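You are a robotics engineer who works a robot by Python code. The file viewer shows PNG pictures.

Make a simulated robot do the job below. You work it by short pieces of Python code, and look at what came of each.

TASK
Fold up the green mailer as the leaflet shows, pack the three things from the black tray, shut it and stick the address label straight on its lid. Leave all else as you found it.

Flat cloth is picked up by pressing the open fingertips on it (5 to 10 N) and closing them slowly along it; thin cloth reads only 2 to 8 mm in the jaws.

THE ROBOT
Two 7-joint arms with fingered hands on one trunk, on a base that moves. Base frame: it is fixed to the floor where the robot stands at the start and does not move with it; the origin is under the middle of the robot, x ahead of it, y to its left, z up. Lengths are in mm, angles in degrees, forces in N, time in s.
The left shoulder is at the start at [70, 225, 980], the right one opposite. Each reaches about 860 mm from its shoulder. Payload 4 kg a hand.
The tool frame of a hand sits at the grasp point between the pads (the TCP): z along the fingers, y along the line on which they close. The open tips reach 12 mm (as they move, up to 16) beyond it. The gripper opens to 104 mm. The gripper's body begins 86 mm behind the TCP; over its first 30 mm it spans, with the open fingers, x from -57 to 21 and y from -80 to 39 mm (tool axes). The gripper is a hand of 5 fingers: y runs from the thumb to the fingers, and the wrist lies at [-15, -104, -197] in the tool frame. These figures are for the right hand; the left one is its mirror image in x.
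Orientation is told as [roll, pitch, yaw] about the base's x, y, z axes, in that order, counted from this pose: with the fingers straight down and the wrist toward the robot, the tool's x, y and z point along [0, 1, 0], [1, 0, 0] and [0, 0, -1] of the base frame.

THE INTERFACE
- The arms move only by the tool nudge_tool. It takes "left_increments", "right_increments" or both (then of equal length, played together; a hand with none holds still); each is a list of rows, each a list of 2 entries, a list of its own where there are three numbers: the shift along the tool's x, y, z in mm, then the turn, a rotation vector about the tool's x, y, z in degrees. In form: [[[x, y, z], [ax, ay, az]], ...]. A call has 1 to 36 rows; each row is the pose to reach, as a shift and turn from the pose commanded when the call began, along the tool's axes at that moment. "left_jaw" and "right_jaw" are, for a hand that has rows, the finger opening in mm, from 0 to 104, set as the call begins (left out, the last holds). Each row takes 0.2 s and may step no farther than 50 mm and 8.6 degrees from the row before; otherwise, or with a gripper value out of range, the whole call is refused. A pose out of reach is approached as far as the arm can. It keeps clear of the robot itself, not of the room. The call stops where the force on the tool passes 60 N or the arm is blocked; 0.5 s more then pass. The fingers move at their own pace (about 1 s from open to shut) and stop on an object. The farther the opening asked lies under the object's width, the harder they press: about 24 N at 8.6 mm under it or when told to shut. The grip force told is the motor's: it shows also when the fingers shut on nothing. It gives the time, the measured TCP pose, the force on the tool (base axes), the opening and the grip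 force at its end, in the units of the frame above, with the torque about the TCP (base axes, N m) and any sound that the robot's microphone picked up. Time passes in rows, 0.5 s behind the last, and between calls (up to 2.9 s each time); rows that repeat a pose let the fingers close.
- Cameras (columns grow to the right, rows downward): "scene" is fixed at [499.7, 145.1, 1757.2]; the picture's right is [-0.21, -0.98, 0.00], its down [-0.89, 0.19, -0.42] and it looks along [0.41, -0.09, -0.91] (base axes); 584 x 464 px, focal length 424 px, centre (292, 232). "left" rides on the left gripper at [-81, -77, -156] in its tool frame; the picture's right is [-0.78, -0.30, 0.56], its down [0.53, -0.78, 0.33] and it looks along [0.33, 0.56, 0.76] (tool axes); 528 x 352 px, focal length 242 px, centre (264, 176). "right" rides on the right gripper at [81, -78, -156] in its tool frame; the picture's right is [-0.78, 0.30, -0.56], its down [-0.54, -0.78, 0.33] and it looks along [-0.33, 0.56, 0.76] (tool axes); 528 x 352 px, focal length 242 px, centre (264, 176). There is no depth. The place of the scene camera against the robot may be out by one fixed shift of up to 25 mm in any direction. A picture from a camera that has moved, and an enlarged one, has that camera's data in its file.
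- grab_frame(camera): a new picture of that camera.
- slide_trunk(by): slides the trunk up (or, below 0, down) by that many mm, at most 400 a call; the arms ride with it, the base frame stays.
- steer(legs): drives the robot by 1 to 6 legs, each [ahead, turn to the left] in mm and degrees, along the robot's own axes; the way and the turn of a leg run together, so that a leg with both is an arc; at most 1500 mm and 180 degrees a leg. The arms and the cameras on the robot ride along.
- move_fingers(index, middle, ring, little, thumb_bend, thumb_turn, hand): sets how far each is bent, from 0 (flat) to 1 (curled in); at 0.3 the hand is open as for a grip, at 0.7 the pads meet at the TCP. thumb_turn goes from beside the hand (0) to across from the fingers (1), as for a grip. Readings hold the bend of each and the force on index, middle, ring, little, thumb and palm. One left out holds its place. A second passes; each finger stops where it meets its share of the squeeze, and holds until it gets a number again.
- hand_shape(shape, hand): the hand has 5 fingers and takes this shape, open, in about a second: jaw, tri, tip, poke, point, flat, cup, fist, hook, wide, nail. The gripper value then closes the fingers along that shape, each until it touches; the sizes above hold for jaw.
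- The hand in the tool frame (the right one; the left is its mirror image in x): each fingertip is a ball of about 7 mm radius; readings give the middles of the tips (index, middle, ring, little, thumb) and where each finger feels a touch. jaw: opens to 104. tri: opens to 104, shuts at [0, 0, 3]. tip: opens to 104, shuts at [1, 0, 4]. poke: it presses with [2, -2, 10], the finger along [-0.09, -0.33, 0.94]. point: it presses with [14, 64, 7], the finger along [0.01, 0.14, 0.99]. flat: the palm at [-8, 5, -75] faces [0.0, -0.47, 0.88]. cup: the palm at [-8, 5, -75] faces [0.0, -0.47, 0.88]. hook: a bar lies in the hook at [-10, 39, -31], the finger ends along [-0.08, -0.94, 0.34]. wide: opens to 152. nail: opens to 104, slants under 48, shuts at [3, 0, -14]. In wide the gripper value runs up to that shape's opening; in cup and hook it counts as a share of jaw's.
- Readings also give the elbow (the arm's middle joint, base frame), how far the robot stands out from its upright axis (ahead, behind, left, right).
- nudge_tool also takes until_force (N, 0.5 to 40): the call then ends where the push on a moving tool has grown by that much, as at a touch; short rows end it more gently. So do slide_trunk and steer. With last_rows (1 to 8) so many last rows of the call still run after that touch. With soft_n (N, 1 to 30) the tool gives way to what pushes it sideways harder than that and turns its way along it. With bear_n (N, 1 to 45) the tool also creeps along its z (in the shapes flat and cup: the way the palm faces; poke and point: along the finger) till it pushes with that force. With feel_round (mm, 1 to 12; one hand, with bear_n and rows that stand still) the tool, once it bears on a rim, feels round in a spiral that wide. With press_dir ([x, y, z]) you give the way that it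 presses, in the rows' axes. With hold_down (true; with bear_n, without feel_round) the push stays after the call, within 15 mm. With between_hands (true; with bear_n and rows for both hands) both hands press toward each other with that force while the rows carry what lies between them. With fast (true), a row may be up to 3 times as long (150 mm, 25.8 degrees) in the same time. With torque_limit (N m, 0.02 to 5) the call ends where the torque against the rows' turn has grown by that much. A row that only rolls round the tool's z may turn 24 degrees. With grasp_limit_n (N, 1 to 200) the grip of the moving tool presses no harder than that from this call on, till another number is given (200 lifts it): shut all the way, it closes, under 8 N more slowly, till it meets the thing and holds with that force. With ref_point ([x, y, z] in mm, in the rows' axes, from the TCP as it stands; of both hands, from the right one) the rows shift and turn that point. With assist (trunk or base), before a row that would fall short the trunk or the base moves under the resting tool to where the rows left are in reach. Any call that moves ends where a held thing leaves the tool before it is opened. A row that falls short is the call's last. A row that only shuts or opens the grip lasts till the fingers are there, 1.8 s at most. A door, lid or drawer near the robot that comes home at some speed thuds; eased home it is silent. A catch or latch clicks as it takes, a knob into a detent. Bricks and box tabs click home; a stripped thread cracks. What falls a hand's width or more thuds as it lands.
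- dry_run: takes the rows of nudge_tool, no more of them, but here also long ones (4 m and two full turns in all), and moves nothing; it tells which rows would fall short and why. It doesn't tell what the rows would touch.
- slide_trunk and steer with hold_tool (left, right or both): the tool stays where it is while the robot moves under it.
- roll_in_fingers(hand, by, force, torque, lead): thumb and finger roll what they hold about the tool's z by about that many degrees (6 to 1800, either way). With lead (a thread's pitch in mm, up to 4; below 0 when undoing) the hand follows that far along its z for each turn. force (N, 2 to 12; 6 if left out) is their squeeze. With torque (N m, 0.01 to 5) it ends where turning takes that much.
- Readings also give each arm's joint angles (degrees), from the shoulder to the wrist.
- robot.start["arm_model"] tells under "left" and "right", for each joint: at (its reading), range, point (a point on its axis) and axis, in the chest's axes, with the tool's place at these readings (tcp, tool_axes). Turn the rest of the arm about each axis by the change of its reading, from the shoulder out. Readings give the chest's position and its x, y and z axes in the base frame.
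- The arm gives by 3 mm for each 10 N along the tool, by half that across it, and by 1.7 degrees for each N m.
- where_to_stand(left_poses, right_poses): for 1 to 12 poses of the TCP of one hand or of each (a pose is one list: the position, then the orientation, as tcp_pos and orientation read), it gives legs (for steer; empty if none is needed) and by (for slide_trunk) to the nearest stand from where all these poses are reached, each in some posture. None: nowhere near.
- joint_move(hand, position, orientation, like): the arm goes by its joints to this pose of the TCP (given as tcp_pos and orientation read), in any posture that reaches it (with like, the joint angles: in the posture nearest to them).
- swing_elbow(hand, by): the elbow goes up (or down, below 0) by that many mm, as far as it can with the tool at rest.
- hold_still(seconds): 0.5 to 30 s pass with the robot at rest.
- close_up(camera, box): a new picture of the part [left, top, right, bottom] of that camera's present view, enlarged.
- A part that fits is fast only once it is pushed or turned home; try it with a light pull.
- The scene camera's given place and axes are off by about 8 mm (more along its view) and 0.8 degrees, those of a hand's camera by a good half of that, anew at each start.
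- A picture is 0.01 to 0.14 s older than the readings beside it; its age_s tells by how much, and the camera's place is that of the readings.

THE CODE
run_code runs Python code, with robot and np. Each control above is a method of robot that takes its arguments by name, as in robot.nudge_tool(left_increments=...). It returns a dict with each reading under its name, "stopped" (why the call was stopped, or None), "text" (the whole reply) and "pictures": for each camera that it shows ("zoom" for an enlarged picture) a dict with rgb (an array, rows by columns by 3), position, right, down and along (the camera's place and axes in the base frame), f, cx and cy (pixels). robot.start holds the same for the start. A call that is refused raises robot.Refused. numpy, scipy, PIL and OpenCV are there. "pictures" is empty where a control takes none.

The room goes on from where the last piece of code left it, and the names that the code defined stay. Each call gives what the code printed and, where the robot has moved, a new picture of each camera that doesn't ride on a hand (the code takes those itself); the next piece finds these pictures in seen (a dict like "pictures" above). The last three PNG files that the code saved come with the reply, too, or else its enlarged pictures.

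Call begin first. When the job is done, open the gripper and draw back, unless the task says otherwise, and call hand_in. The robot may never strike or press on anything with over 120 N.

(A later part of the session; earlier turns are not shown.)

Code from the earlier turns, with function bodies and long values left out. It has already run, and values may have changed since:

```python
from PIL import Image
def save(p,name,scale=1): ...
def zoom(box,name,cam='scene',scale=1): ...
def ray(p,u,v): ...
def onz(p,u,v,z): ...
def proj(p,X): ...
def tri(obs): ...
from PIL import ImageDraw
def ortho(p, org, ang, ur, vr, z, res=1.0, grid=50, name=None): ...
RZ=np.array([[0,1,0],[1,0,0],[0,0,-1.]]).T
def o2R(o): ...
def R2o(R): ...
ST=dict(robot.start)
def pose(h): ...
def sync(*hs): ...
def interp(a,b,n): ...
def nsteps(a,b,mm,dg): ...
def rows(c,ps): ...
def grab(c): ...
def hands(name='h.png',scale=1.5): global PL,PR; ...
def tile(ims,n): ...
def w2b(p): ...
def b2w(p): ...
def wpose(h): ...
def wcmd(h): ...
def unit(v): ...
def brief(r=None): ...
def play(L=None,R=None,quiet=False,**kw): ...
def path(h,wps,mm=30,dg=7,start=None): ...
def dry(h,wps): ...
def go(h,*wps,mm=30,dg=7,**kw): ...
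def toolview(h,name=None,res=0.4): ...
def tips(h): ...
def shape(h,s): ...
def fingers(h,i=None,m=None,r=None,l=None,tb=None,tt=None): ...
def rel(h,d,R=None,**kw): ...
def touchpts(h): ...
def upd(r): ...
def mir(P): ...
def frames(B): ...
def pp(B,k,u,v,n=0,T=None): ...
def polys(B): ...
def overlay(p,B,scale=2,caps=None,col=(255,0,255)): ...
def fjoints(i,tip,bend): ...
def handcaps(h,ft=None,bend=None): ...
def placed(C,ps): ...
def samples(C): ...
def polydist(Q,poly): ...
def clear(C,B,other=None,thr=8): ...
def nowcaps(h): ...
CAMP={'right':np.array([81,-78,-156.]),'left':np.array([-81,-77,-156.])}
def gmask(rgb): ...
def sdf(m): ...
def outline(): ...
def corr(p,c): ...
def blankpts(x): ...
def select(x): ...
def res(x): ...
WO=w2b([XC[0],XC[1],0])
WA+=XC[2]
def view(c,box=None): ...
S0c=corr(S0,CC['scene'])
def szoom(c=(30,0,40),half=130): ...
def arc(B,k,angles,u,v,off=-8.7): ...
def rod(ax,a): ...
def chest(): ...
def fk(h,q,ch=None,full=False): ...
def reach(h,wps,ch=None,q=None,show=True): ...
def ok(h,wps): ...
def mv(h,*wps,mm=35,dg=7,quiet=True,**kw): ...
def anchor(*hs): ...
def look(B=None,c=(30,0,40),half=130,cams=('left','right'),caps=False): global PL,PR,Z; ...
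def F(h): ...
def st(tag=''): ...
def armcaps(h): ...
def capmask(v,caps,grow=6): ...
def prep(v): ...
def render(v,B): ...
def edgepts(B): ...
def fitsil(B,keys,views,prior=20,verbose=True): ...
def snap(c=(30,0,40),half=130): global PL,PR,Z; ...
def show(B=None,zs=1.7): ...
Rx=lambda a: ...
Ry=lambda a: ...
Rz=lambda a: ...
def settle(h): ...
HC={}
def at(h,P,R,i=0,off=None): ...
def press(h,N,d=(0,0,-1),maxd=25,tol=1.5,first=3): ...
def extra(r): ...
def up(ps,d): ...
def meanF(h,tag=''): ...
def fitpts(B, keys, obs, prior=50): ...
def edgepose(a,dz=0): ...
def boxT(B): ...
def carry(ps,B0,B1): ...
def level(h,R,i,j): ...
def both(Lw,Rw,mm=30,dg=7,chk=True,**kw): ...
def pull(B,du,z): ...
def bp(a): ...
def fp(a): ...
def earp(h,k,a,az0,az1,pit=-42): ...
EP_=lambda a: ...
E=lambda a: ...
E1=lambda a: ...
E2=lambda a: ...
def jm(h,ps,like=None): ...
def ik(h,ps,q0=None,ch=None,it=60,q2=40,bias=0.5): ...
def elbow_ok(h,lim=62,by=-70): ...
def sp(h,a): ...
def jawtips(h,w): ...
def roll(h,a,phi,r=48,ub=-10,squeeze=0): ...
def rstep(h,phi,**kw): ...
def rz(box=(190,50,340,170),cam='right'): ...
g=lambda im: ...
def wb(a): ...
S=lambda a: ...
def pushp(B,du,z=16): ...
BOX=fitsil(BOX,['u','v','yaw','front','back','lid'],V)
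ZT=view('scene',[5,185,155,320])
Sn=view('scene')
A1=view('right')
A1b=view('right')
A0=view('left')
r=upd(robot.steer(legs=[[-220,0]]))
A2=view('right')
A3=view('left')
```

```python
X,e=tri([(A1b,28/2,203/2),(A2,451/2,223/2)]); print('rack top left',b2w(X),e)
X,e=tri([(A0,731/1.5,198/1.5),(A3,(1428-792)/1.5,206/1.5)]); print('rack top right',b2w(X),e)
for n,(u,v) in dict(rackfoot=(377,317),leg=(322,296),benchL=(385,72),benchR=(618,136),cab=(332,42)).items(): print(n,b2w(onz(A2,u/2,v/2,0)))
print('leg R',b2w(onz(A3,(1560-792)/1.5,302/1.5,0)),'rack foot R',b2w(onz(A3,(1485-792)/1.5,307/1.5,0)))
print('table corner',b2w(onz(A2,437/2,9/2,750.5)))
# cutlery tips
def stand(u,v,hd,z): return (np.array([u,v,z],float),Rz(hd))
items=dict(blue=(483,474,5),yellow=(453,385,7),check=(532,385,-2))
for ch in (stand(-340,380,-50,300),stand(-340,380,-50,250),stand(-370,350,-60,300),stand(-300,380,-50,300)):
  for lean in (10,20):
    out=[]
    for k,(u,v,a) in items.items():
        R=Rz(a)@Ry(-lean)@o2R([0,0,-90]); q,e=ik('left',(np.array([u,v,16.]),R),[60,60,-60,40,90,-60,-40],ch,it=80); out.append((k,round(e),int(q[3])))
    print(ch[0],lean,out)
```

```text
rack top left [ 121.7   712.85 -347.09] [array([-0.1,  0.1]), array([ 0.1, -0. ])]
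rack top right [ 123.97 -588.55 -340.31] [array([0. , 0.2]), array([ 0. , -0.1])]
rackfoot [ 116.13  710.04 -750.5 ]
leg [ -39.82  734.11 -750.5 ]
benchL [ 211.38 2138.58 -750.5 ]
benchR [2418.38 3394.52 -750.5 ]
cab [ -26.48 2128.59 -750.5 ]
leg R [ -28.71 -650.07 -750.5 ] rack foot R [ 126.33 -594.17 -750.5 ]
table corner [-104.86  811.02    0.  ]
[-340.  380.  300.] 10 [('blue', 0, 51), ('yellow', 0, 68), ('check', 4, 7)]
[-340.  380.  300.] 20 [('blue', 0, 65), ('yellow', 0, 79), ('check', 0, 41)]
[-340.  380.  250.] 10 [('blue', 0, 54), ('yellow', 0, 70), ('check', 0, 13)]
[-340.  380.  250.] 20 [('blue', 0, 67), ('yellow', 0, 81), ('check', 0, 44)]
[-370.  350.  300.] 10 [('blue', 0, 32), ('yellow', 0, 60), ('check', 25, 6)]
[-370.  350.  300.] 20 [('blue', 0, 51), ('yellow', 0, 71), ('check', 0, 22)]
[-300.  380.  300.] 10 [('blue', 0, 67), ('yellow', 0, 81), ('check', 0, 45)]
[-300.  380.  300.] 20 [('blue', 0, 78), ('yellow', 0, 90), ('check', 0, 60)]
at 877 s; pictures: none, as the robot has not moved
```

```python
for z in (150,190,230): print(z,b2w(onz(S0c,105.5,294,750.5+z)),b2w(onz(S0c,165,251,750.5+z)),b2w(onz(S0c,138,269,750.5+z)))
shape('left','jaw'); settle('left'); sync()
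cp,cR=chest()
mv('left',(cp+cR@np.array([470,170,-270.]),cR@o2R([0,-15,-40]))); elbow_ok('left',55)
mv('right',(cp+cR@np.array([420,-270,-260.]),cR@o2R([0,-20,20]))); elbow_ok('right',55)
r=upd(robot.slide_trunk(by=150)); anchor(); brief(r)
def drive_to(u,v,hd,back=False):
    cp,cR=chest(); h0=np.degrees(np.arctan2(cR[1,0],cR[0,0])); d=np.array([u,v])-cp[:2]; a=np.degrees(np.arctan2(d[1],d[0]))+(180 if back else 0)
    wr=lambda x:float((x+180)%360-180)
    legs=[[0,wr(a-h0)],[float(np.linalg.norm(d))*(-1 if back else 1),0],[0,wr(hd-a)]]; print(np.round(legs))
    r=upd(robot.steer(legs=legs)); extra(r); anchor(); brief(r); cp,cR=chest(); print(cp,np.degrees(np.arctan2(cR[1,0],cR[0,0])),ST['stands out']); return r
drive_to(-350,390,-48); hands()
```

```text
150 [279.67 396.84 150.  ] [302.14 253.03 150.  ] [294.82 318.56 150.  ]
190 [259.98 387.81 190.  ] [281.38 250.83 190.  ] [274.41 313.24 190.  ]
230 [240.29 378.79 230.  ] [260.63 248.63 230.  ] [254.   307.93 230.  ]
L p=[-264.   169.   393.7] o=[ -0.3 -14.9 -39.4] F=[-0.  -0.6 -0.6] ff=[0.1, 0.0, 0.1, 0.1, 0.1, 0.0] w=98.4 q=[  8  33  -8 128  50 -74  -8]
R p=[-309.1 -267.   405.4] o=[  0.1 -19.9  20.3] F=[-0.1  0.   0. ] ff=[0.0, 0.1, 0.0, 0.0, 0.0, 0.0] w=0.0 q=[-20  46  14 141  44 -56  11]
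[[  0.  45.]
 [548.   0.]
 [  0. -94.]]
L p=[ 67.8 115.7 393.2] o=[ -0.1 -15.  -92.2] F=[ 0.7 -0.1 -0.2] ff=[0.0, 0.0, 0.0, 0.1, 0.1, 0.1] w=98.4 q=[  9  33  -8 128  50 -74  -8]
R p=[-304.5 -116.9  405.9] o=[  0.2 -19.9 -32.1] F=[ 0.6 -0.3 -0.5] ff=[0.0, 0.0, 0.0, 0.0, 0.1, 0.0] w=0.0 q=[-21  46  14 141  44 -56  11]
[-354.9   378.64  664.4 ] -51.78631916321227 [546.0, 270.0, 478.0, 547.0]
at 895 s; pictures: scene, h.png
```

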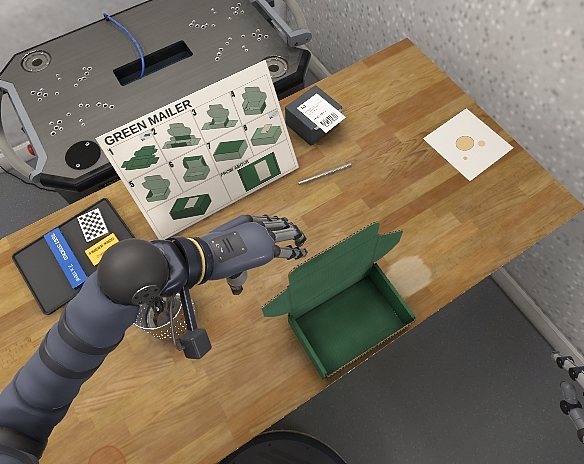

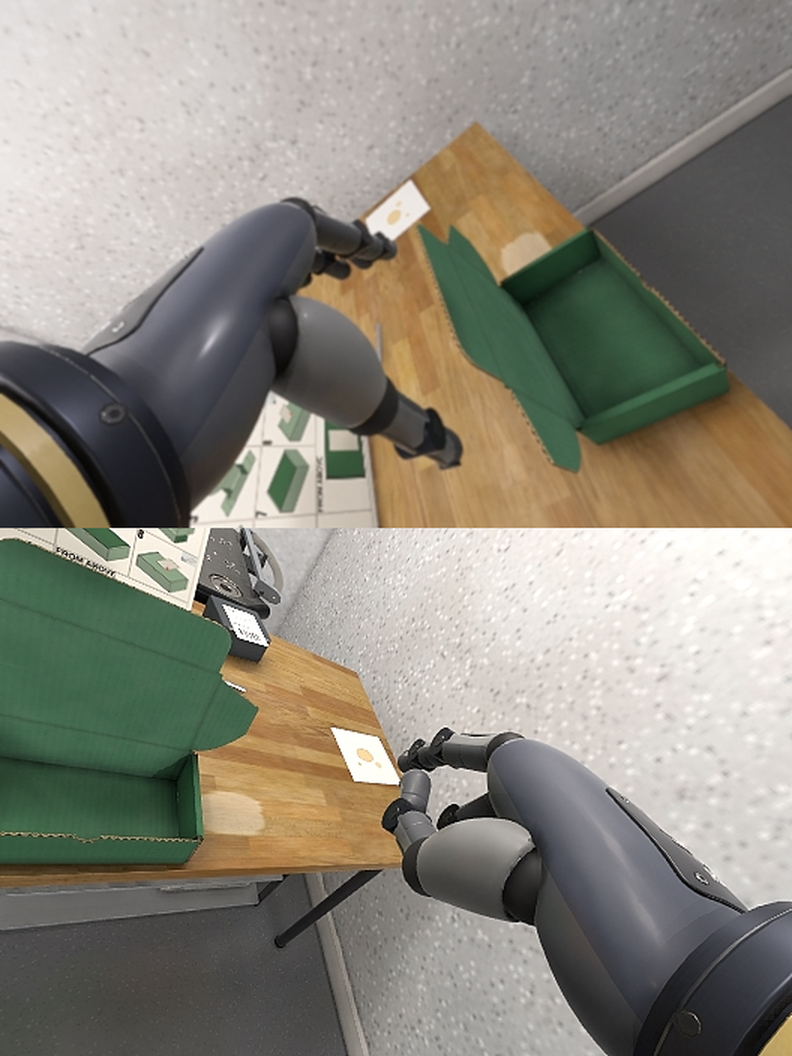

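```python
OBST=[('cutlery',np.array([232,325,0.]),np.array([232,325,130.]),72),('handles',np.array([265,260,180.]),np.array([255,375,180.]),45),('handles',np.array([215,290,160.]),np.array([215,360,160.]),50),('leaflet',np.array([410,260,0.]),np.array([590,260,260.]),5)]
def armclear(h='left'):
    C=armcaps(h); C.append(('upper',chest()[0]+chest()[1]@np.array([70,225*(1 if h=='left' else -1),0]),b2w(ST[h+'_elbow']),60)); print('elbow',np.round(b2w(ST[h+'_elbow'])),clear(C,BOX,thr=45))
Rb=Rz(5)@Ry(-14)@o2R([0,0,-90])
mv('left',(np.array([250,380,390.]),o2R([0,-10,-80])),(np.array([440,480,390.]),Rb)); armclear()
r=upd(robot.slide_trunk(by=-250)); anchor(); armclear(); brief(r)
C1=view('left'); save(C1,'a.png',2); CZ=view('left',[150,60,400,227]); save(CZ,'b.png',2)
```

```text
elbow [107. 650. 533.] []
elbow [103. 655. 284.] []
L p=[442.7 476.2 140.9] o=[ 13.9  -0.1 -85.1] F=[ 0.4 -0.3  0. ] ff=[0.0, 0.1, 0.1, 0.0, 0.1, 0.0] w=98.4 q=[ -8  65  34  68  87 -76 -73]
R p=[-304.  -115.7  155.9] o=[  0.2 -19.9 -32. ] F=[ 0.1  0.3 -0.6] ff=[0.0, 0.1, 0.0, 0.1, 0.1, 0.0] w=0.0 q=[-21  46  14 140  44 -56  10]
at 903 s; pictures: scene, a.png, b.png
```

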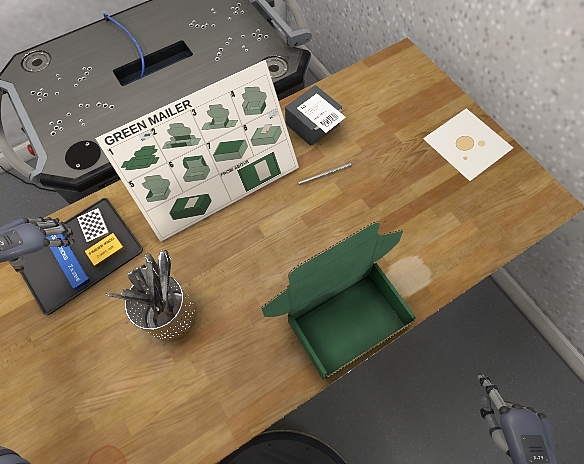

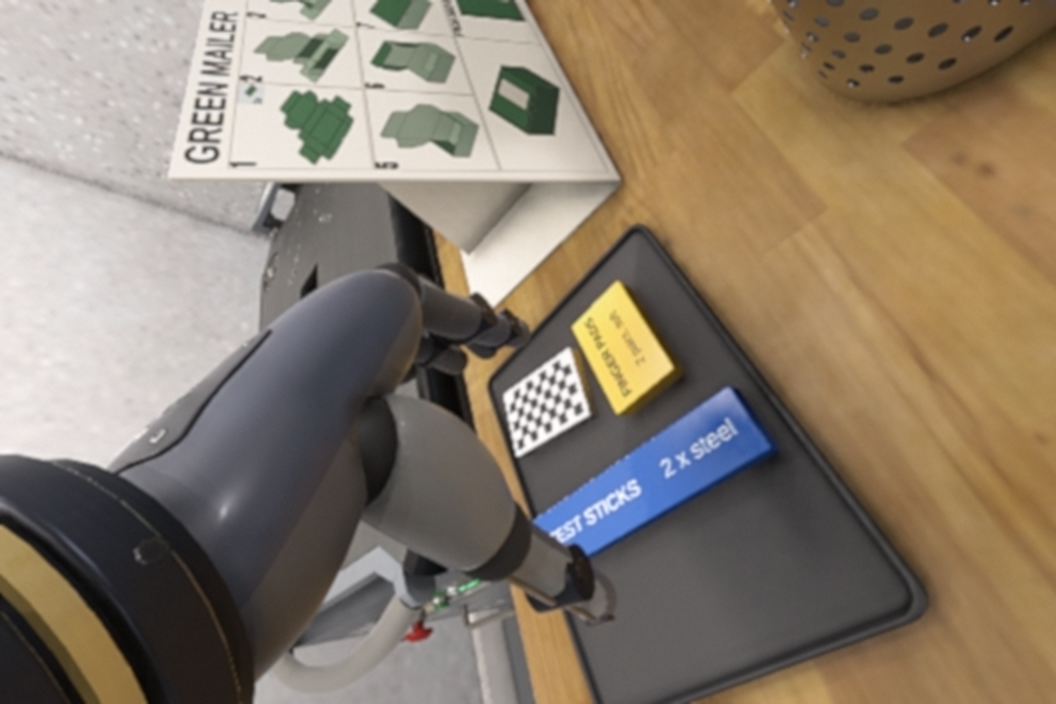

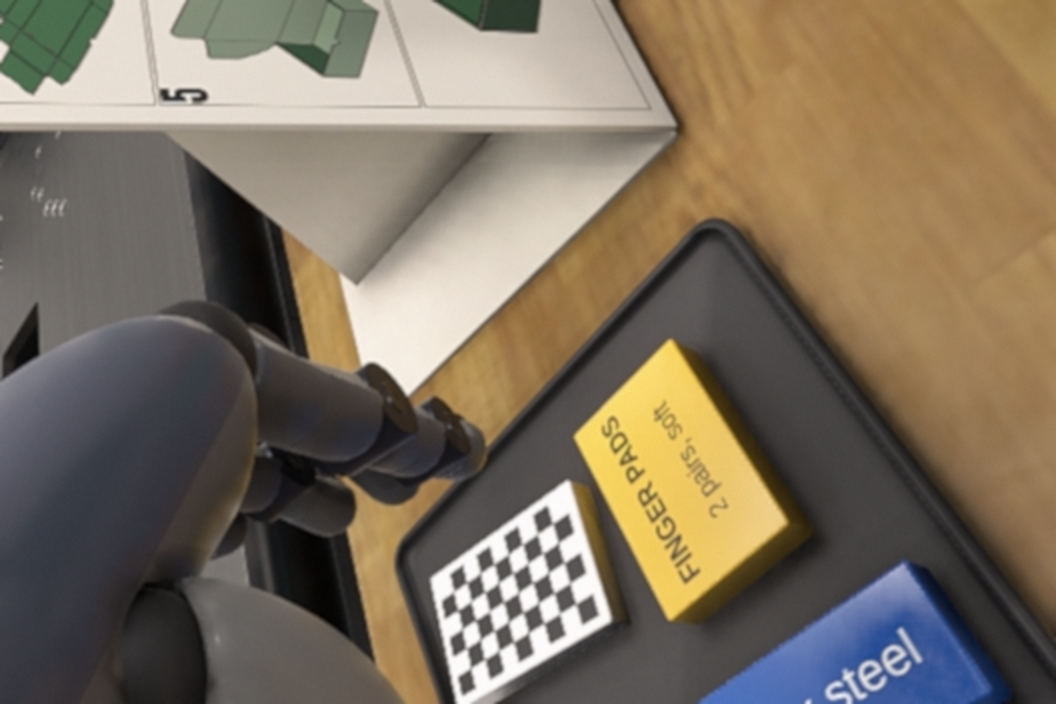

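```python
def T2(a,b,vb=None): 
    X,e=tri([(ZT,a[0]/2,a[1]/2),(vb or CZ,b[0]/2,b[1]/2)]); return b2w(X),np.round(np.abs(e).max(),1)
pts=dict(yFL=((651,555),(790,521)),yFR=((845,425),(671,338)),yBR=((778,330),(574,435)),yBL=((583,456),(671,620)),
 cFL=((597,391),(613,621)),cFR=((745,323),(568,479)),cBR=((675,160),(430,578)),bFR=((607,648),(905,561)))
PT={}
for k,(a,b) in pts.items(): PT[k]=T2(a,b)[0]; print(k,*T2(a,b))
print('bFL',*T2((503,710),(772,447),C1))
# bottoms
print('y bottom',*T2((668,566),(813,533)),'c bottom',*T2((613,400),(626,621)))
for k,px,z in(('cBL',(532,222),None),('bBL',(301,353),0),('bBR',(401,292),0)): print(k,[b2w(onz(ZT,px[0]/2,px[1]/2,750.5+z_)) for z_ in (18,24)])
```

```text
yFL [428.92 423.05  14.48] 1.4
yFR [438.41 344.65  16.29] 1.2
yBR [487.18 350.91  16.85] 1.6
yBL [477.93 429.99  15.36] 1.5
cFL [502.1  417.41  11.33] 1.0
cFR [499.38 360.94  11.98] 1.5
cBR [578.03 358.07  13.13] 1.9
bFR [405.7  449.48  11.47] 1.7
bFL [401.66 488.53  12.06] 0.5
y bottom [430.87 422.92  -1.62] 1.3 c bottom [502.44 415.79   2.1 ] 2.1
cBL [array([575.79, 411.77,  18.  ]), array([571.41, 410.51,  24.  ])]
bBL [array([568.93, 502.39,  18.  ]), array([564.6 , 500.57,  24.  ])]
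bBR [array([573.57, 463.04,  18.  ]), array([569.21, 461.47,  24.  ])]
at 903 s; pictures: none, as the robot has not moved
```

```python
cp,cR=chest(); tgt=cp+cR@np.array([60,0,-330.]); best=[]
al=np.array([-0.33,0.56,0.76]); 
for yaw in (60,80,100):
  for pit in (0,20,40):
    for rol in (-40,-20,0,20):
      R=cR@Rz(yaw)@Ry(pit)@Rx(rol)@RZ; P=cp+cR@np.array([330,-330,-300.]); c=P+R@CAMP['right']
      a=np.degrees(np.arccos(unit(tgt-c)@(R@al))); d=R.T@unit(tgt-c)
      rt=d@np.array([-0.78,0.30,-0.56])/(d@al); dn=d@np.array([-0.54,-0.78,0.33])/(d@al)
      if d@al>0 and -0.95<rt<-0.1 and abs(dn)<0.6:
        q,e=ik('right',(P,R),it=40); best.append((round(e),yaw,pit,rol,round(rt,2),round(dn,2),np.round(q)))
for b in sorted(best,key=lambda b:b[0])[:8]: print(b)
```

```text
at 903 s; pictures: none, as the robot has not moved
```

```python
best=[]
for P0 in ([380,-250,-300.],[450,-100,-250.],[300,-350,-350.]):
 for yaw in (0,40,80,110,130):
  for pit in (0,30,55):
    for rol in (-40,0,30):
      R=cR@Rz(yaw)@Ry(pit)@Rx(rol)@RZ; P=cp+cR@np.array(P0); c=P+R@CAMP['right']
      d=R.T@unit(tgt-c)
      rt=d@np.array([-0.78,0.30,-0.56])/(d@al); dn=d@np.array([-0.54,-0.78,0.33])/(d@al)
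      if d@al>0 and -1.05<rt<0.6 and abs(dn)<0.7:
        q,e=ik('right',(P,R),it=40); best.append((round(e),P0,yaw,pit,rol,round(rt,2),round(dn,2),np.round(q)))
for b in sorted(best,key=lambda b:b[0])[:10]: print(b)
print(ST['stands out'])
```

```text
(0, [380, -250, -300.0], 0, 55, 30, np.float64(-0.89), np.float64(0.67), array([ 35.,  61., -41., 104.,  94., -92.,  55.]))
(0, [380, -250, -300.0], 80, 0, 30, np.float64(-0.82), np.float64(-0.58), array([ 32.,  56., -36.,  98., 108., -92., -41.]))
(0, [380, -250, -300.0], 110, 0, 30, np.float64(-0.25), np.float64(-0.66), array([ 73.,  54., -90.,  91., 124., -92., -66.]))
(0, [380, -250, -300.0], 130, 0, 30, np.float64(0.08), np.float64(-0.64), array([  85.,   46., -107.,   89.,  126.,  -95.,  -81.]))
(0, [450, -100, -250.0], 0, 55, 0, np.float64(-0.96), np.float64(0.65), array([  92.,   28., -102.,   86.,  107.,  -89.,   56.]))
(0, [450, -100, -250.0], 40, 55, 30, np.float64(-0.95), np.float64(0.32), array([ 87.,  28., -97.,  79., 115., -90.,  31.]))
(0, [450, -100, -250.0], 110, 0, 30, np.float64(-0.62), np.float64(-0.48), array([ 78.,  29., -86.,  75., 126., -92., -55.]))
(0, [450, -100, -250.0], 130, 0, 30, np.float64(-0.29), np.float64(-0.54), array([  87.,   20., -101.,   68.,  133.,  -99.,  -73.]))
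(0, [300, -350, -350.0], 130, 0, -40, np.float64(0.34), np.float64(-0.6), array([ -32.,   48.,   29.,  111.,  106.,  -93., -143.]))
(0, [300, -350, -350.0], 130, 0, 0, np.float64(0.4), np.float64(-0.66), array([   0.,   69.,  -14.,  111.,  101.,  -96., -105.]))
[495.0, 270.0, 774.0, 546.0]
at 903 s; pictures: none, as the robot has not moved
```

```python
r0=wcmd('right')
mv('right',(cp+cR@np.array([380,-250,-280.]),cR@Rz(90)@Ry(12)@Rx(25)@RZ)); anchor('right')
A4=view('right'); I=Image.fromarray(overlay(A4,None,2)); d=ImageDraw.Draw(I)
for z in (-300,-200,-100,0,100):
    for rr,col in ((100,(255,0,0)),(200,(0,255,255))):
        P=[w2b(cp*[1,1,0]+[rr*np.cos(t),rr*np.sin(t),z]) for t in np.linspace(0,2*np.pi,40)]
        P=[tuple(proj(A4,p)*2) for p in P if (p-A4['position'])@A4['along']>30]
        if z in(0,-300): d.line(P,fill=col)
I.save('a.png'); mv('right',r0); elbow_ok('right',55)
```

```text
elbow right [-20.  44.  15. 141.  45. -58.   8.]
at 910 s; pictures: scene, a.png
```

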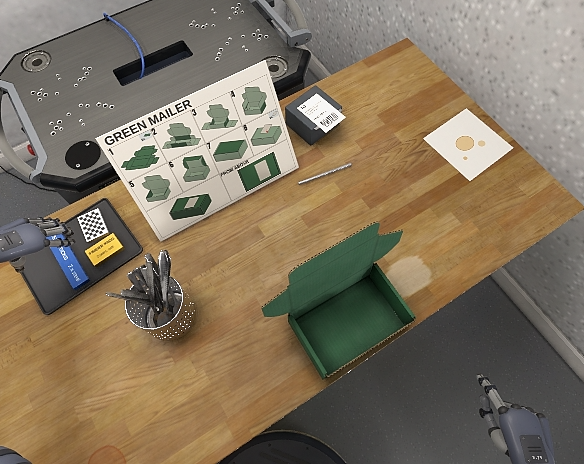

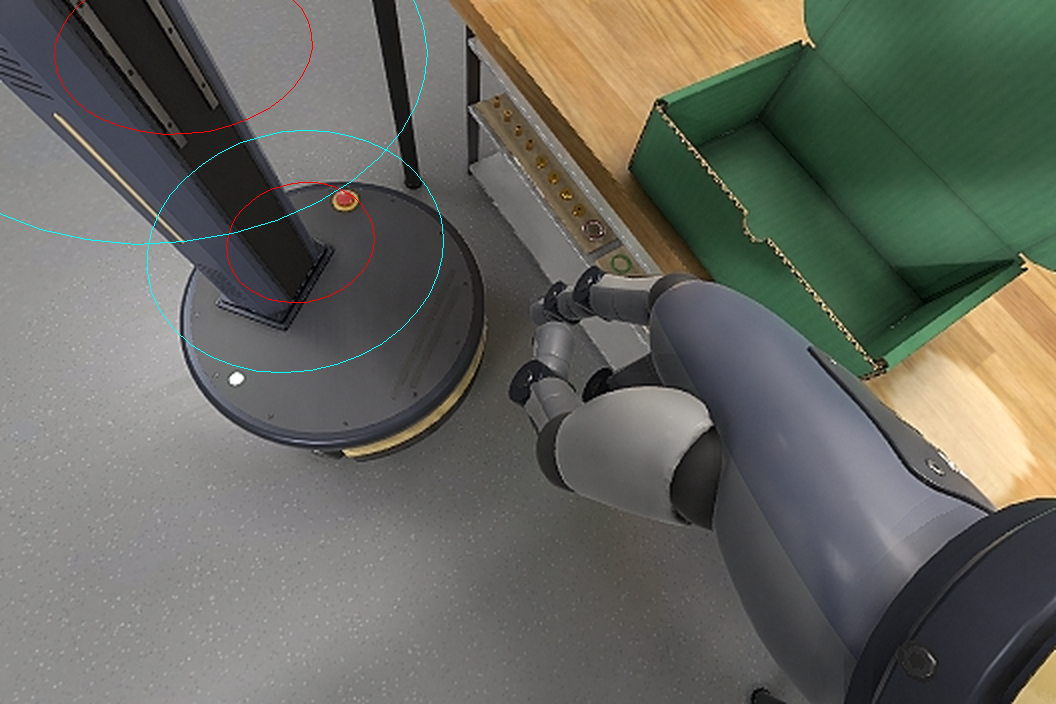

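```python
r=upd(robot.slide_trunk(by=240)); anchor()
mv('left',up(wcmd('left'),[-90,-30,0]))
drive_to(-292,400,-50)
Rb=Rz(5.5)@Ry(-5)@o2R([0,0,-90])
blue=np.array([490,475.5,0])
mv('left',(blue+[0,0,400],Rb)); armclear()
r=upd(robot.slide_trunk(by=-300)); play(L=[wcmd('left')]*1,quiet=True) if False else None; anchor(); armclear(); brief(r)
play(L=[wcmd('left')]*3,left_jaw=62,quiet=True)
C1=view('left'); save(C1,'a.png',2)
```

```text
[[  0.  71.]
 [ 66.   0.]
 [  0. -69.]]
L p=[412.  493.3 379.3] o=[ 13.9  -0.1 -83.3] F=[0.2 0.5 0.2] ff=[0.0, 0.0, 0.0, 0.1, 0.1, 0.0] w=98.4 q=[-23  54  48  96  80 -79 -58]
R p=[-223.6  -90.9  394.6] o=[  0.3 -20.2 -30.4] F=[ 0.4 -0.3 -0.4] ff=[0.1, 0.0, 0.0, 0.1, 0.0, 0.0] w=0.0 q=[-20  44  14 141  44 -58   9]
[-290.    403.96  650.2 ] -49.97423733417534 [483.0, 270.0, 680.0, 537.0]
elbow [188. 674. 549.] []
elbow [184. 675. 252.] []
L p=[490.1 474.   99.4] o=[  5.2  -0.1 -84.4] F=[-0.4  0.5  0.1] ff=[0.1, 0.1, 0.1, 0.1, 0.0, 0.0] w=98.4 q=[  5  71  16  66  94 -79 -65]
R p=[-224.2  -89.9   95.5] o=[  0.3 -20.2 -30.4] F=[ 0.4 -2.5 -0.8] ff=[0.1, 0.1, 0.1, 0.0, 0.0, 0.0] w=0.0 q=[-20  44  14 141  44 -58   9]
at 932 s; pictures: scene, a.png
```

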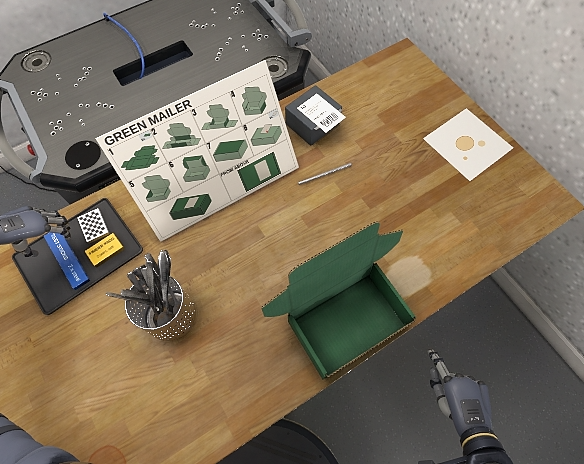

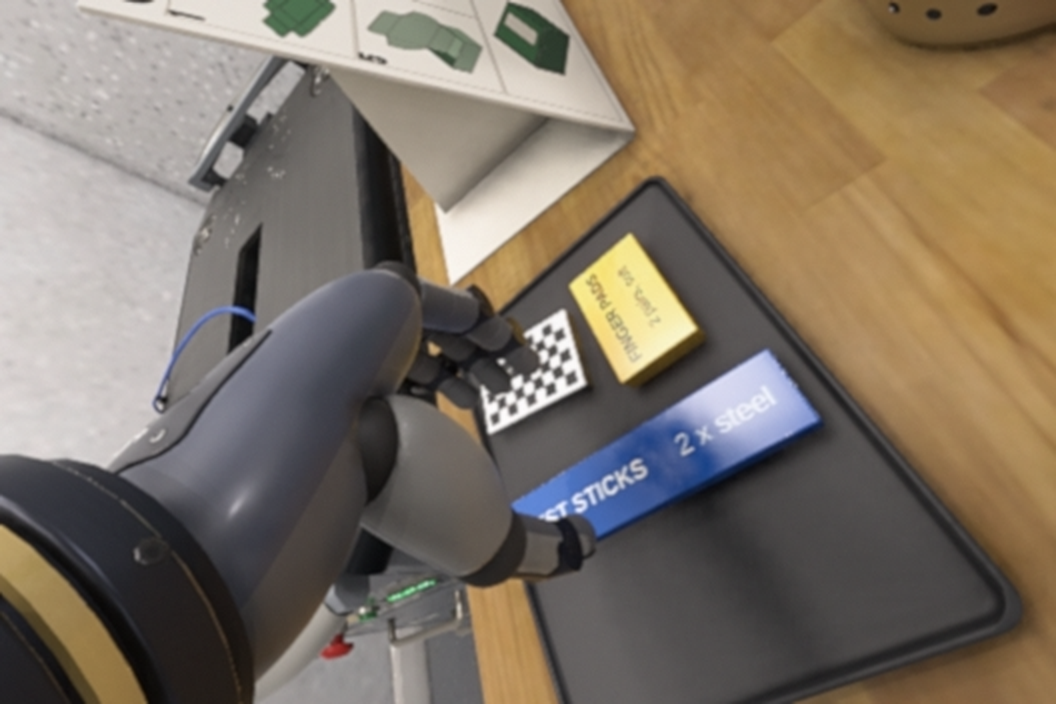

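```python
mv('right',up(wcmd('right'),[-40,-60,0])); elbow_ok('right',55)
play(L=[wcmd('left')]*3,left_jaw=54,quiet=True)
mv('left',(blue+[0,0,36],Rb),mm=15); anchor('left'); mv('left',(blue+[0,0,34],Rb))
r=rel('left',[0,0,-26],mm=1.5,until_force=2,quiet=True); print(r['stopped'] is not None,wpose('left')[0],ST['left_finger forces']); print(tips('left'))
C1=view('left'); save(C1,'a.png',2)
```

```text
True [489.91 474.31  16.7 ] [0.1, 0.1, 0.0, 0.1, 0.1, 0.1]
[[487.64 439.98  12.53]
 [503.79 441.1   13.34]
 [520.55 441.66  18.12]
 [534.47 442.68  32.99]
 [486.53 509.05  13.56]]
at 939 s; pictures: scene, a.png
```

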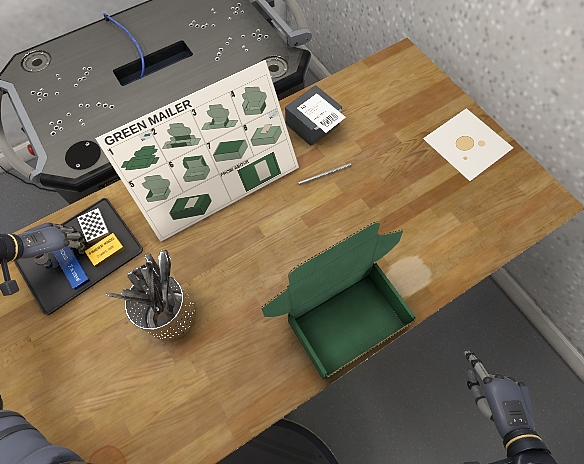

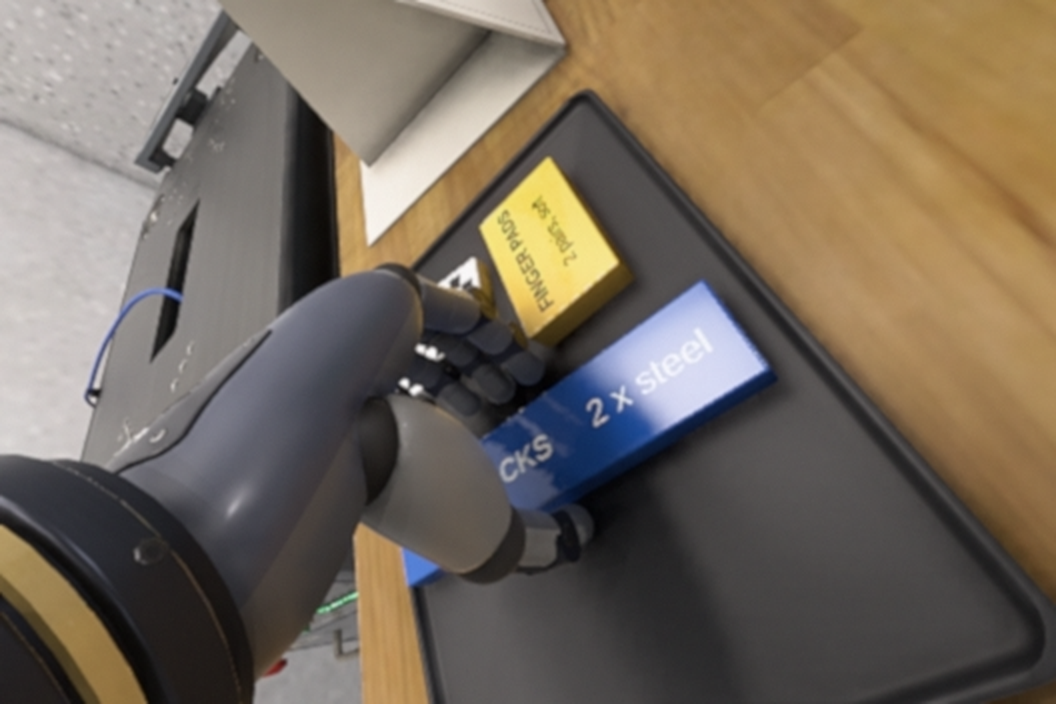

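```python
import inspect
st('now')
hands()
```

```text
now | L F [-0.5 -0.7  0.3] [0.1, 0.1, 0.0, 0.1, 0.1, 0.1] | R F [-0.1 -0.3 -0.8] [0.1, 0.1, 0.0, 0.0, 0.0, 0.1]
at 939 s; pictures: h.png
```

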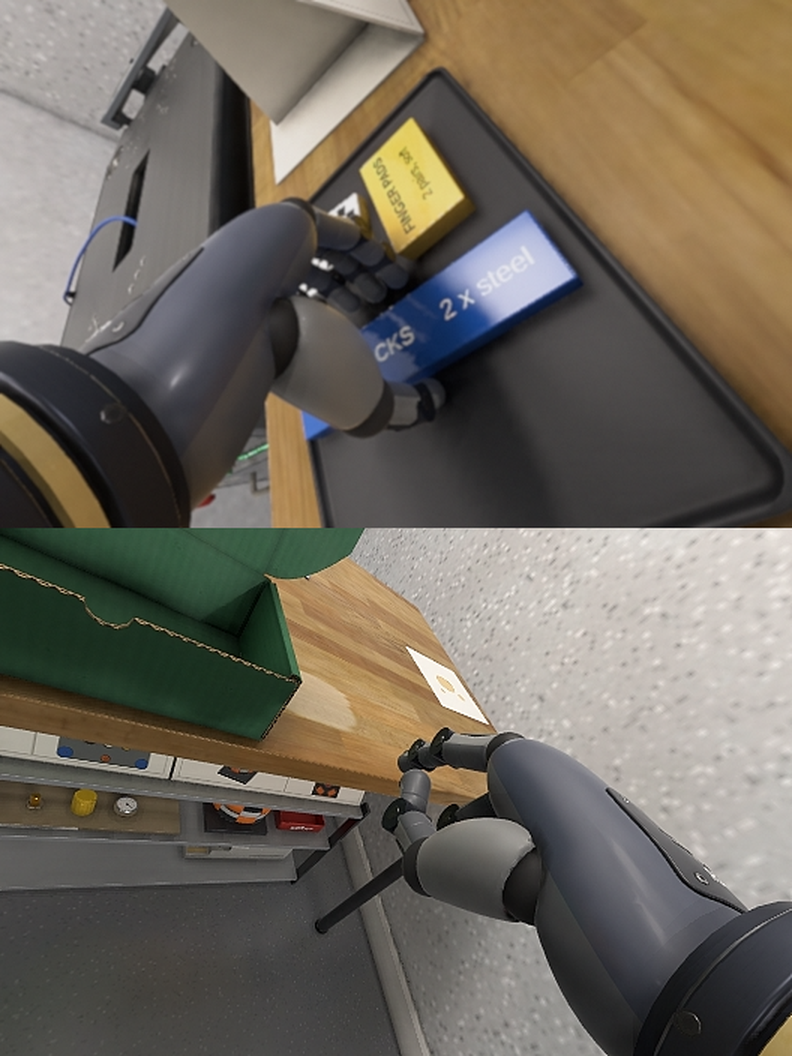

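```python
anchor()
print(tips('left').round(1))
r=rel('left',[0,0,-1.5],mm=0.75,quiet=True); meanF('left','down'); print(tips('left').round(1))
if F('left')[2]>3:
    rel('left',[0,0,1.0],quiet=True)
r=play(L=[wcmd('left')]*6,left_jaw=20,grasp_limit_n=12); print(ST['left_grip force'] if 'left_grip force' in ST else [k for k in ST if 'grip' in k]); print(tips('left').round(1)); st()
save(view('left'),'a.png',1.6)
```

```text
[[488.2 438.5  12.5]
 [504.3 439.6  13.3]
 [521.1 440.2  18.1]
 [535.  441.2  33. ]
 [487.1 507.6  13.6]]
down | L F [ 0.4 -0.1  1.5] [2.0, 0.0, 0.0, 0.0, 0.0, 0.0] | R F [-0.  -0.1  0.1] [0.0, 0.0, 0.0, 0.0, 0.1, 0.1]
[[489.5 440.1  11.5]
 [505.7 441.2  12.3]
 [522.4 441.8  17.1]
 [536.3 442.9  32. ]
 [488.3 509.1  12.4]]
L p=[491.4 473.7  15.3] o=[  5.1  -0.1 -85.1] F=[ 0.3 -1.4  0.6] ff=[6.5, 3.9, 2.5, 0.0, 10.9, 0.0] w=35.4 q=[  7  64  12  60  91 -74 -73]
R p=[-263.7 -152.3   94.9] o=[  0.4 -20.2 -30.4] F=[ 0.  -0.8  0.2] ff=[0.0, 0.0, 0.0, 0.0, 0.0, 0.1] w=0.0 q=[-24  50  24 130  60 -51  -2]
['left_gripper_width', 'right_gripper_width']
[[488.2 448.1  10.8]
 [504.4 450.4  12.4]
 [520.9 453.4  17.8]
 [534.3 455.2  31.2]
 [488.9 499.1  12.2]]
 | L F [ 0.4 -1.1  2.3] [6.5, 3.9, 2.5, 0.0, 10.9, 0.0] | R F [-0.2  0.1 -0. ] [0.0, 0.0, 0.0, 0.0, 0.0, 0.1]
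at 943 s; pictures: scene, a.png
```

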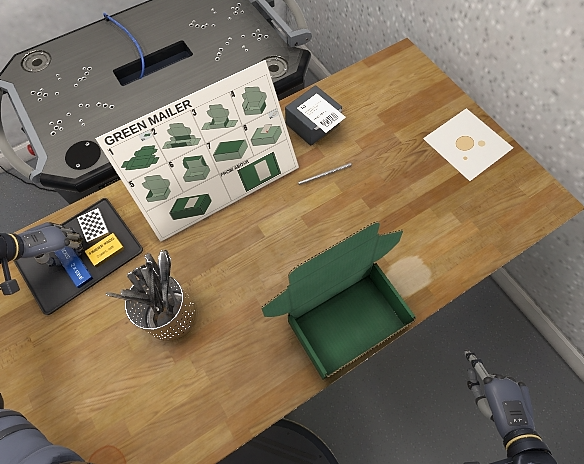

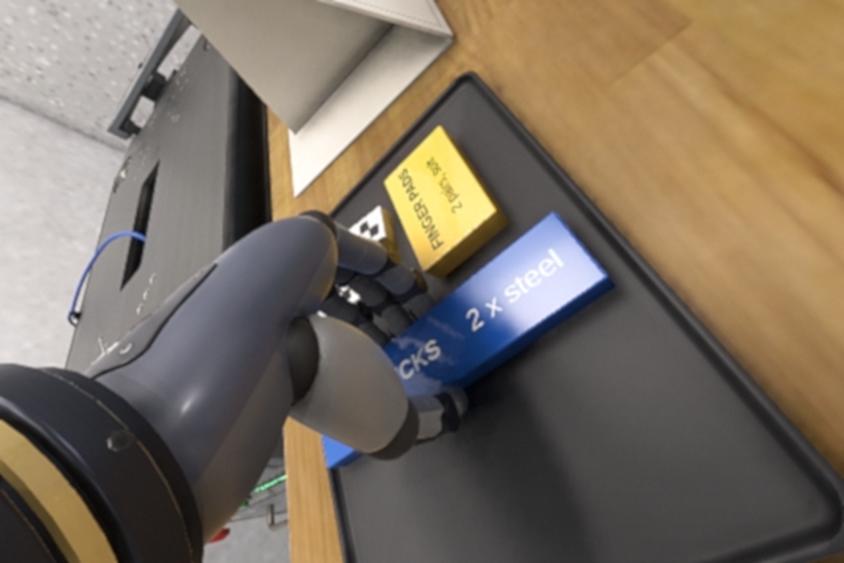

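```python
def trunk(by,**kw):
    r=upd(robot.slide_trunk(by=by,**kw)); extra(r); anchor(); return r
r=trunk(30); brief(r); st()
save(view('left'),'a.png',1.6); save(szoom((490,440,30),50),'b.png')
```

```text
L p=[490.6 474.4  45.1] o=[  5.   -0.1 -85. ] F=[-0.2 -0.5 -1.6] ff=[5.3, 3.4, 1.8, 0.1, 10.7, 0.0] w=35.4 q=[  7  64  12  60  91 -74 -73]
R p=[-263.1 -151.2  125.8] o=[  0.3 -20.2 -30.4] F=[ 1.  -0.5  0.7] ff=[0.0, 0.0, 0.0, 0.0, 0.0, 0.1] w=0.0 q=[-24  50  24 130  60 -51  -2]
 | L F [ 0.1  0.  -1.7] [5.3, 3.4, 1.8, 0.1, 10.7, 0.0] | R F [-0.   0.2  0. ] [0.0, 0.0, 0.0, 0.0, 0.0, 0.1]
at 945 s; pictures: scene, a.png, b.png
```

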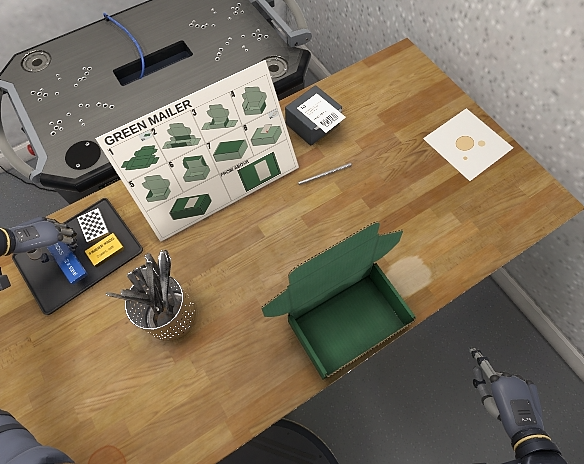

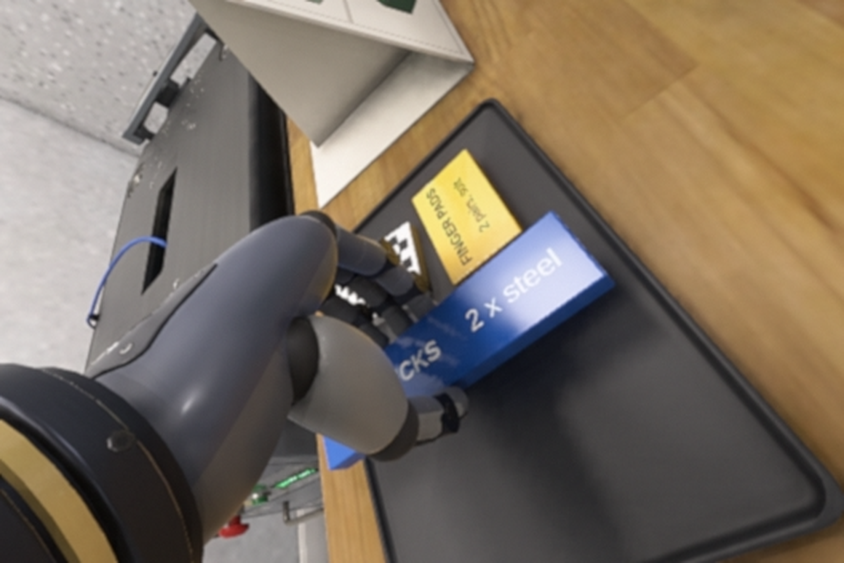

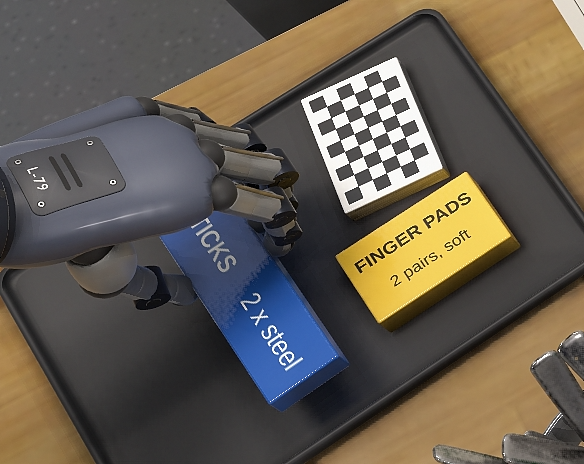

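```python
p=view('left')
print(OBST)
r=trunk(270); brief(r)
```

```text
[('cutlery', array([232., 325.,   0.]), array([232., 325., 130.]), 72), ('handles', array([265., 260., 180.]), array([255., 375., 180.]), 45), ('handles', array([215., 290., 160.]), array([215., 360., 160.]), 50), ('leaflet', array([410., 260.,   0.]), array([590., 260., 260.]), 5)]
L p=[490.9 473.4 314.4] o=[  5.   -0.1 -85. ] F=[ 0.9 -0.  -1.6] ff=[4.8, 3.4, 2.3, 0.1, 10.3, 0.0] w=34.0 q=[  7  64  11  60  92 -74 -73]
R p=[-262.9 -150.3  395.2] o=[  0.3 -20.2 -30.4] F=[-0.  -0.6  0.4] ff=[0.1, 0.0, 0.1, 0.0, 0.0, 0.0] w=0.0 q=[-24  50  25 130  60 -52  -2]
at 949 s; pictures: scene
```

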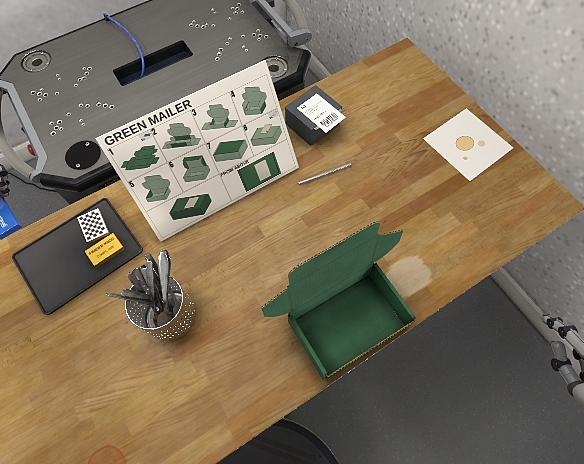

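```python
p2=view('left'); save(np.hstack([p['rgb'],p2['rgb']]),'a.png',1.5)
print(ST['left_fingertips'])
Rl=Ry(-5)  # placeholder
def Rlev(yaw): return Rz(yaw-5.5)@Rb   # item level, item long axis at 'yaw' from u
HC['left']=handcaps('left')
ft,bd=jawtips('left',48);HO=handcaps('left',ft,bd)
Rbx,ob=boxT(BOX)
for tilt in(0,8,15):
  for ub in(0,10,20,28):
    R=Rbx@Ry(-tilt)@Rlev(90); P=ob+Rbx@np.array([ub,0,16+20*np.sin(np.radians(tilt))])
    print(tilt,ub,np.round(R2o(R)),clear(placed(HO,(P,R)),BOX,thr=8))
```

```text
[[-6.6, 22.9, 4.0], [10.8, 23.1, 4.0], [28.0, 22.1, 0.0], [42.4, 22.1, -12.1], [0.0, -27.0, 3.0]]
0 0 [ 5.  0. -1.] [('floor', 'idx3', 1.6), ('table', 'idx3', 4.6)]
0 10 [ 5.  0. -1.] [('floor', 'idx3', 1.6), ('back', 'mid1', 3.5), ('table', 'idx3', 4.6)]
0 20 [ 5.  0. -1.] [('floor', 'idx3', 1.6), ('back', 'mid1', -6.5), ('lid', 'mid1', 0.9), ('table', 'idx3', 4.6)]
0 28 [ 5.  0. -1.] [('floor', 'idx3', 1.6), ('back', 'mid1', -10.2), ('lid', 'mid1', -6.4), ('table', 'idx3', 4.6)]
8 0 [ 5. -8. -1.] [('floor', 'th3', 1.3), ('table', 'th3', 4.3)]
8 10 [ 5. -8. -1.] [('floor', 'th3', 1.3), ('table', 'th3', 4.3)]
8 20 [ 5. -8. -1.] [('floor', 'th3', 1.3), ('back', 'mid1', -0.1), ('lid', 'rng1', 2.6), ('table', 'th3', 4.3)]
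8 28 [ 5. -8. -1.] [('floor', 'th3', 1.3), ('back', 'mid1', -8.1), ('lid', 'rng1', -4.5), ('table', 'th3', 4.3)]
15 0 [  5. -15.  -1.] [('floor', 'th3', 0.1), ('front', 'th1', 5.2), ('table', 'th3', 3.1)]
15 10 [  5. -15.  -1.] [('floor', 'th3', 0.1), ('table', 'th3', 3.1)]
15 20 [  5. -15.  -1.] [('floor', 'th3', 0.1), ('back', 'mid1', 6.2), ('lid', 'mid1', 6.2), ('table', 'th3', 3.1)]
15 28 [  5. -15.  -1.] [('floor', 'th3', 0.1), ('back', 'mid1', -1.8), ('lid', 'mid1', -1.8), ('table', 'th3', 3.1)]
at 949 s; pictures: a.png
```

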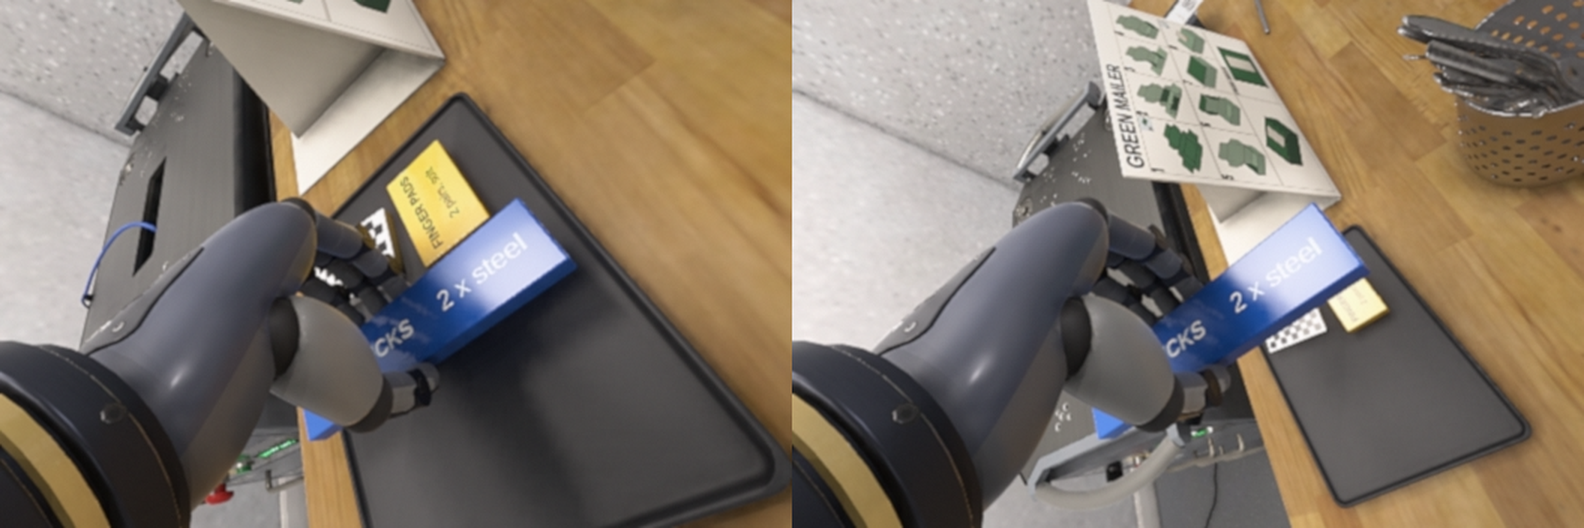

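```python
for k in range(3):
    upd(robot.hold_still(seconds=1.0)); print(ST['left_gripper_width'],ST['left_finger forces'],ST['left_fingertips'],{k:v for k,v in ST.items() if k=='left_touch'})
p3=view('left'); save(np.hstack([p2['rgb'][110:310,180:400],p3['rgb'][110:310,180:400]]),'a.png',3.5)
```

```text
33.2 [4.8, 3.6, 2.4, 0.1, 10.7, 0.0] [[-6.6, 22.9, 4.0], [10.8, 23.1, 4.0], [27.4, 23.0, 0.2], [42.4, 22.1, -12.1], [0.0, -27.0, 3.0]] {'left_touch': [[-5.5, 18.6, 4.3], [11.3, 18.3, 4.5], [27.2, 16.6, 1.0], None, [-0.1, -22.1, 3.5]]}
33.2 [4.8, 3.7, 2.5, 0.1, 10.9, 0.1] [[-6.6, 22.9, 4.0], [10.8, 23.1, 4.0], [27.4, 23.0, 0.2], [42.4, 22.1, -12.1], [0.0, -27.0, 3.0]] {'left_touch': [[-5.7, 18.5, 3.6], [11.5, 17.2, 4.2], [26.9, 17.0, 0.7], None, [0.2, -22.0, 3.0]]}
33.2 [4.8, 3.6, 2.4, 0.1, 10.8, 0.0] [[-6.6, 22.9, 4.0], [10.8, 23.1, 4.0], [27.4, 23.0, 0.2], [42.4, 22.1, -12.1], [0.0, -27.0, 3.0]] {'left_touch': [[-5.0, 18.8, 3.7], [11.3, 18.4, 4.0], [27.6, 17.2, 0.7], None, [-0.1, -21.6, 3.2]]}
at 952 s; pictures: scene, a.png
```

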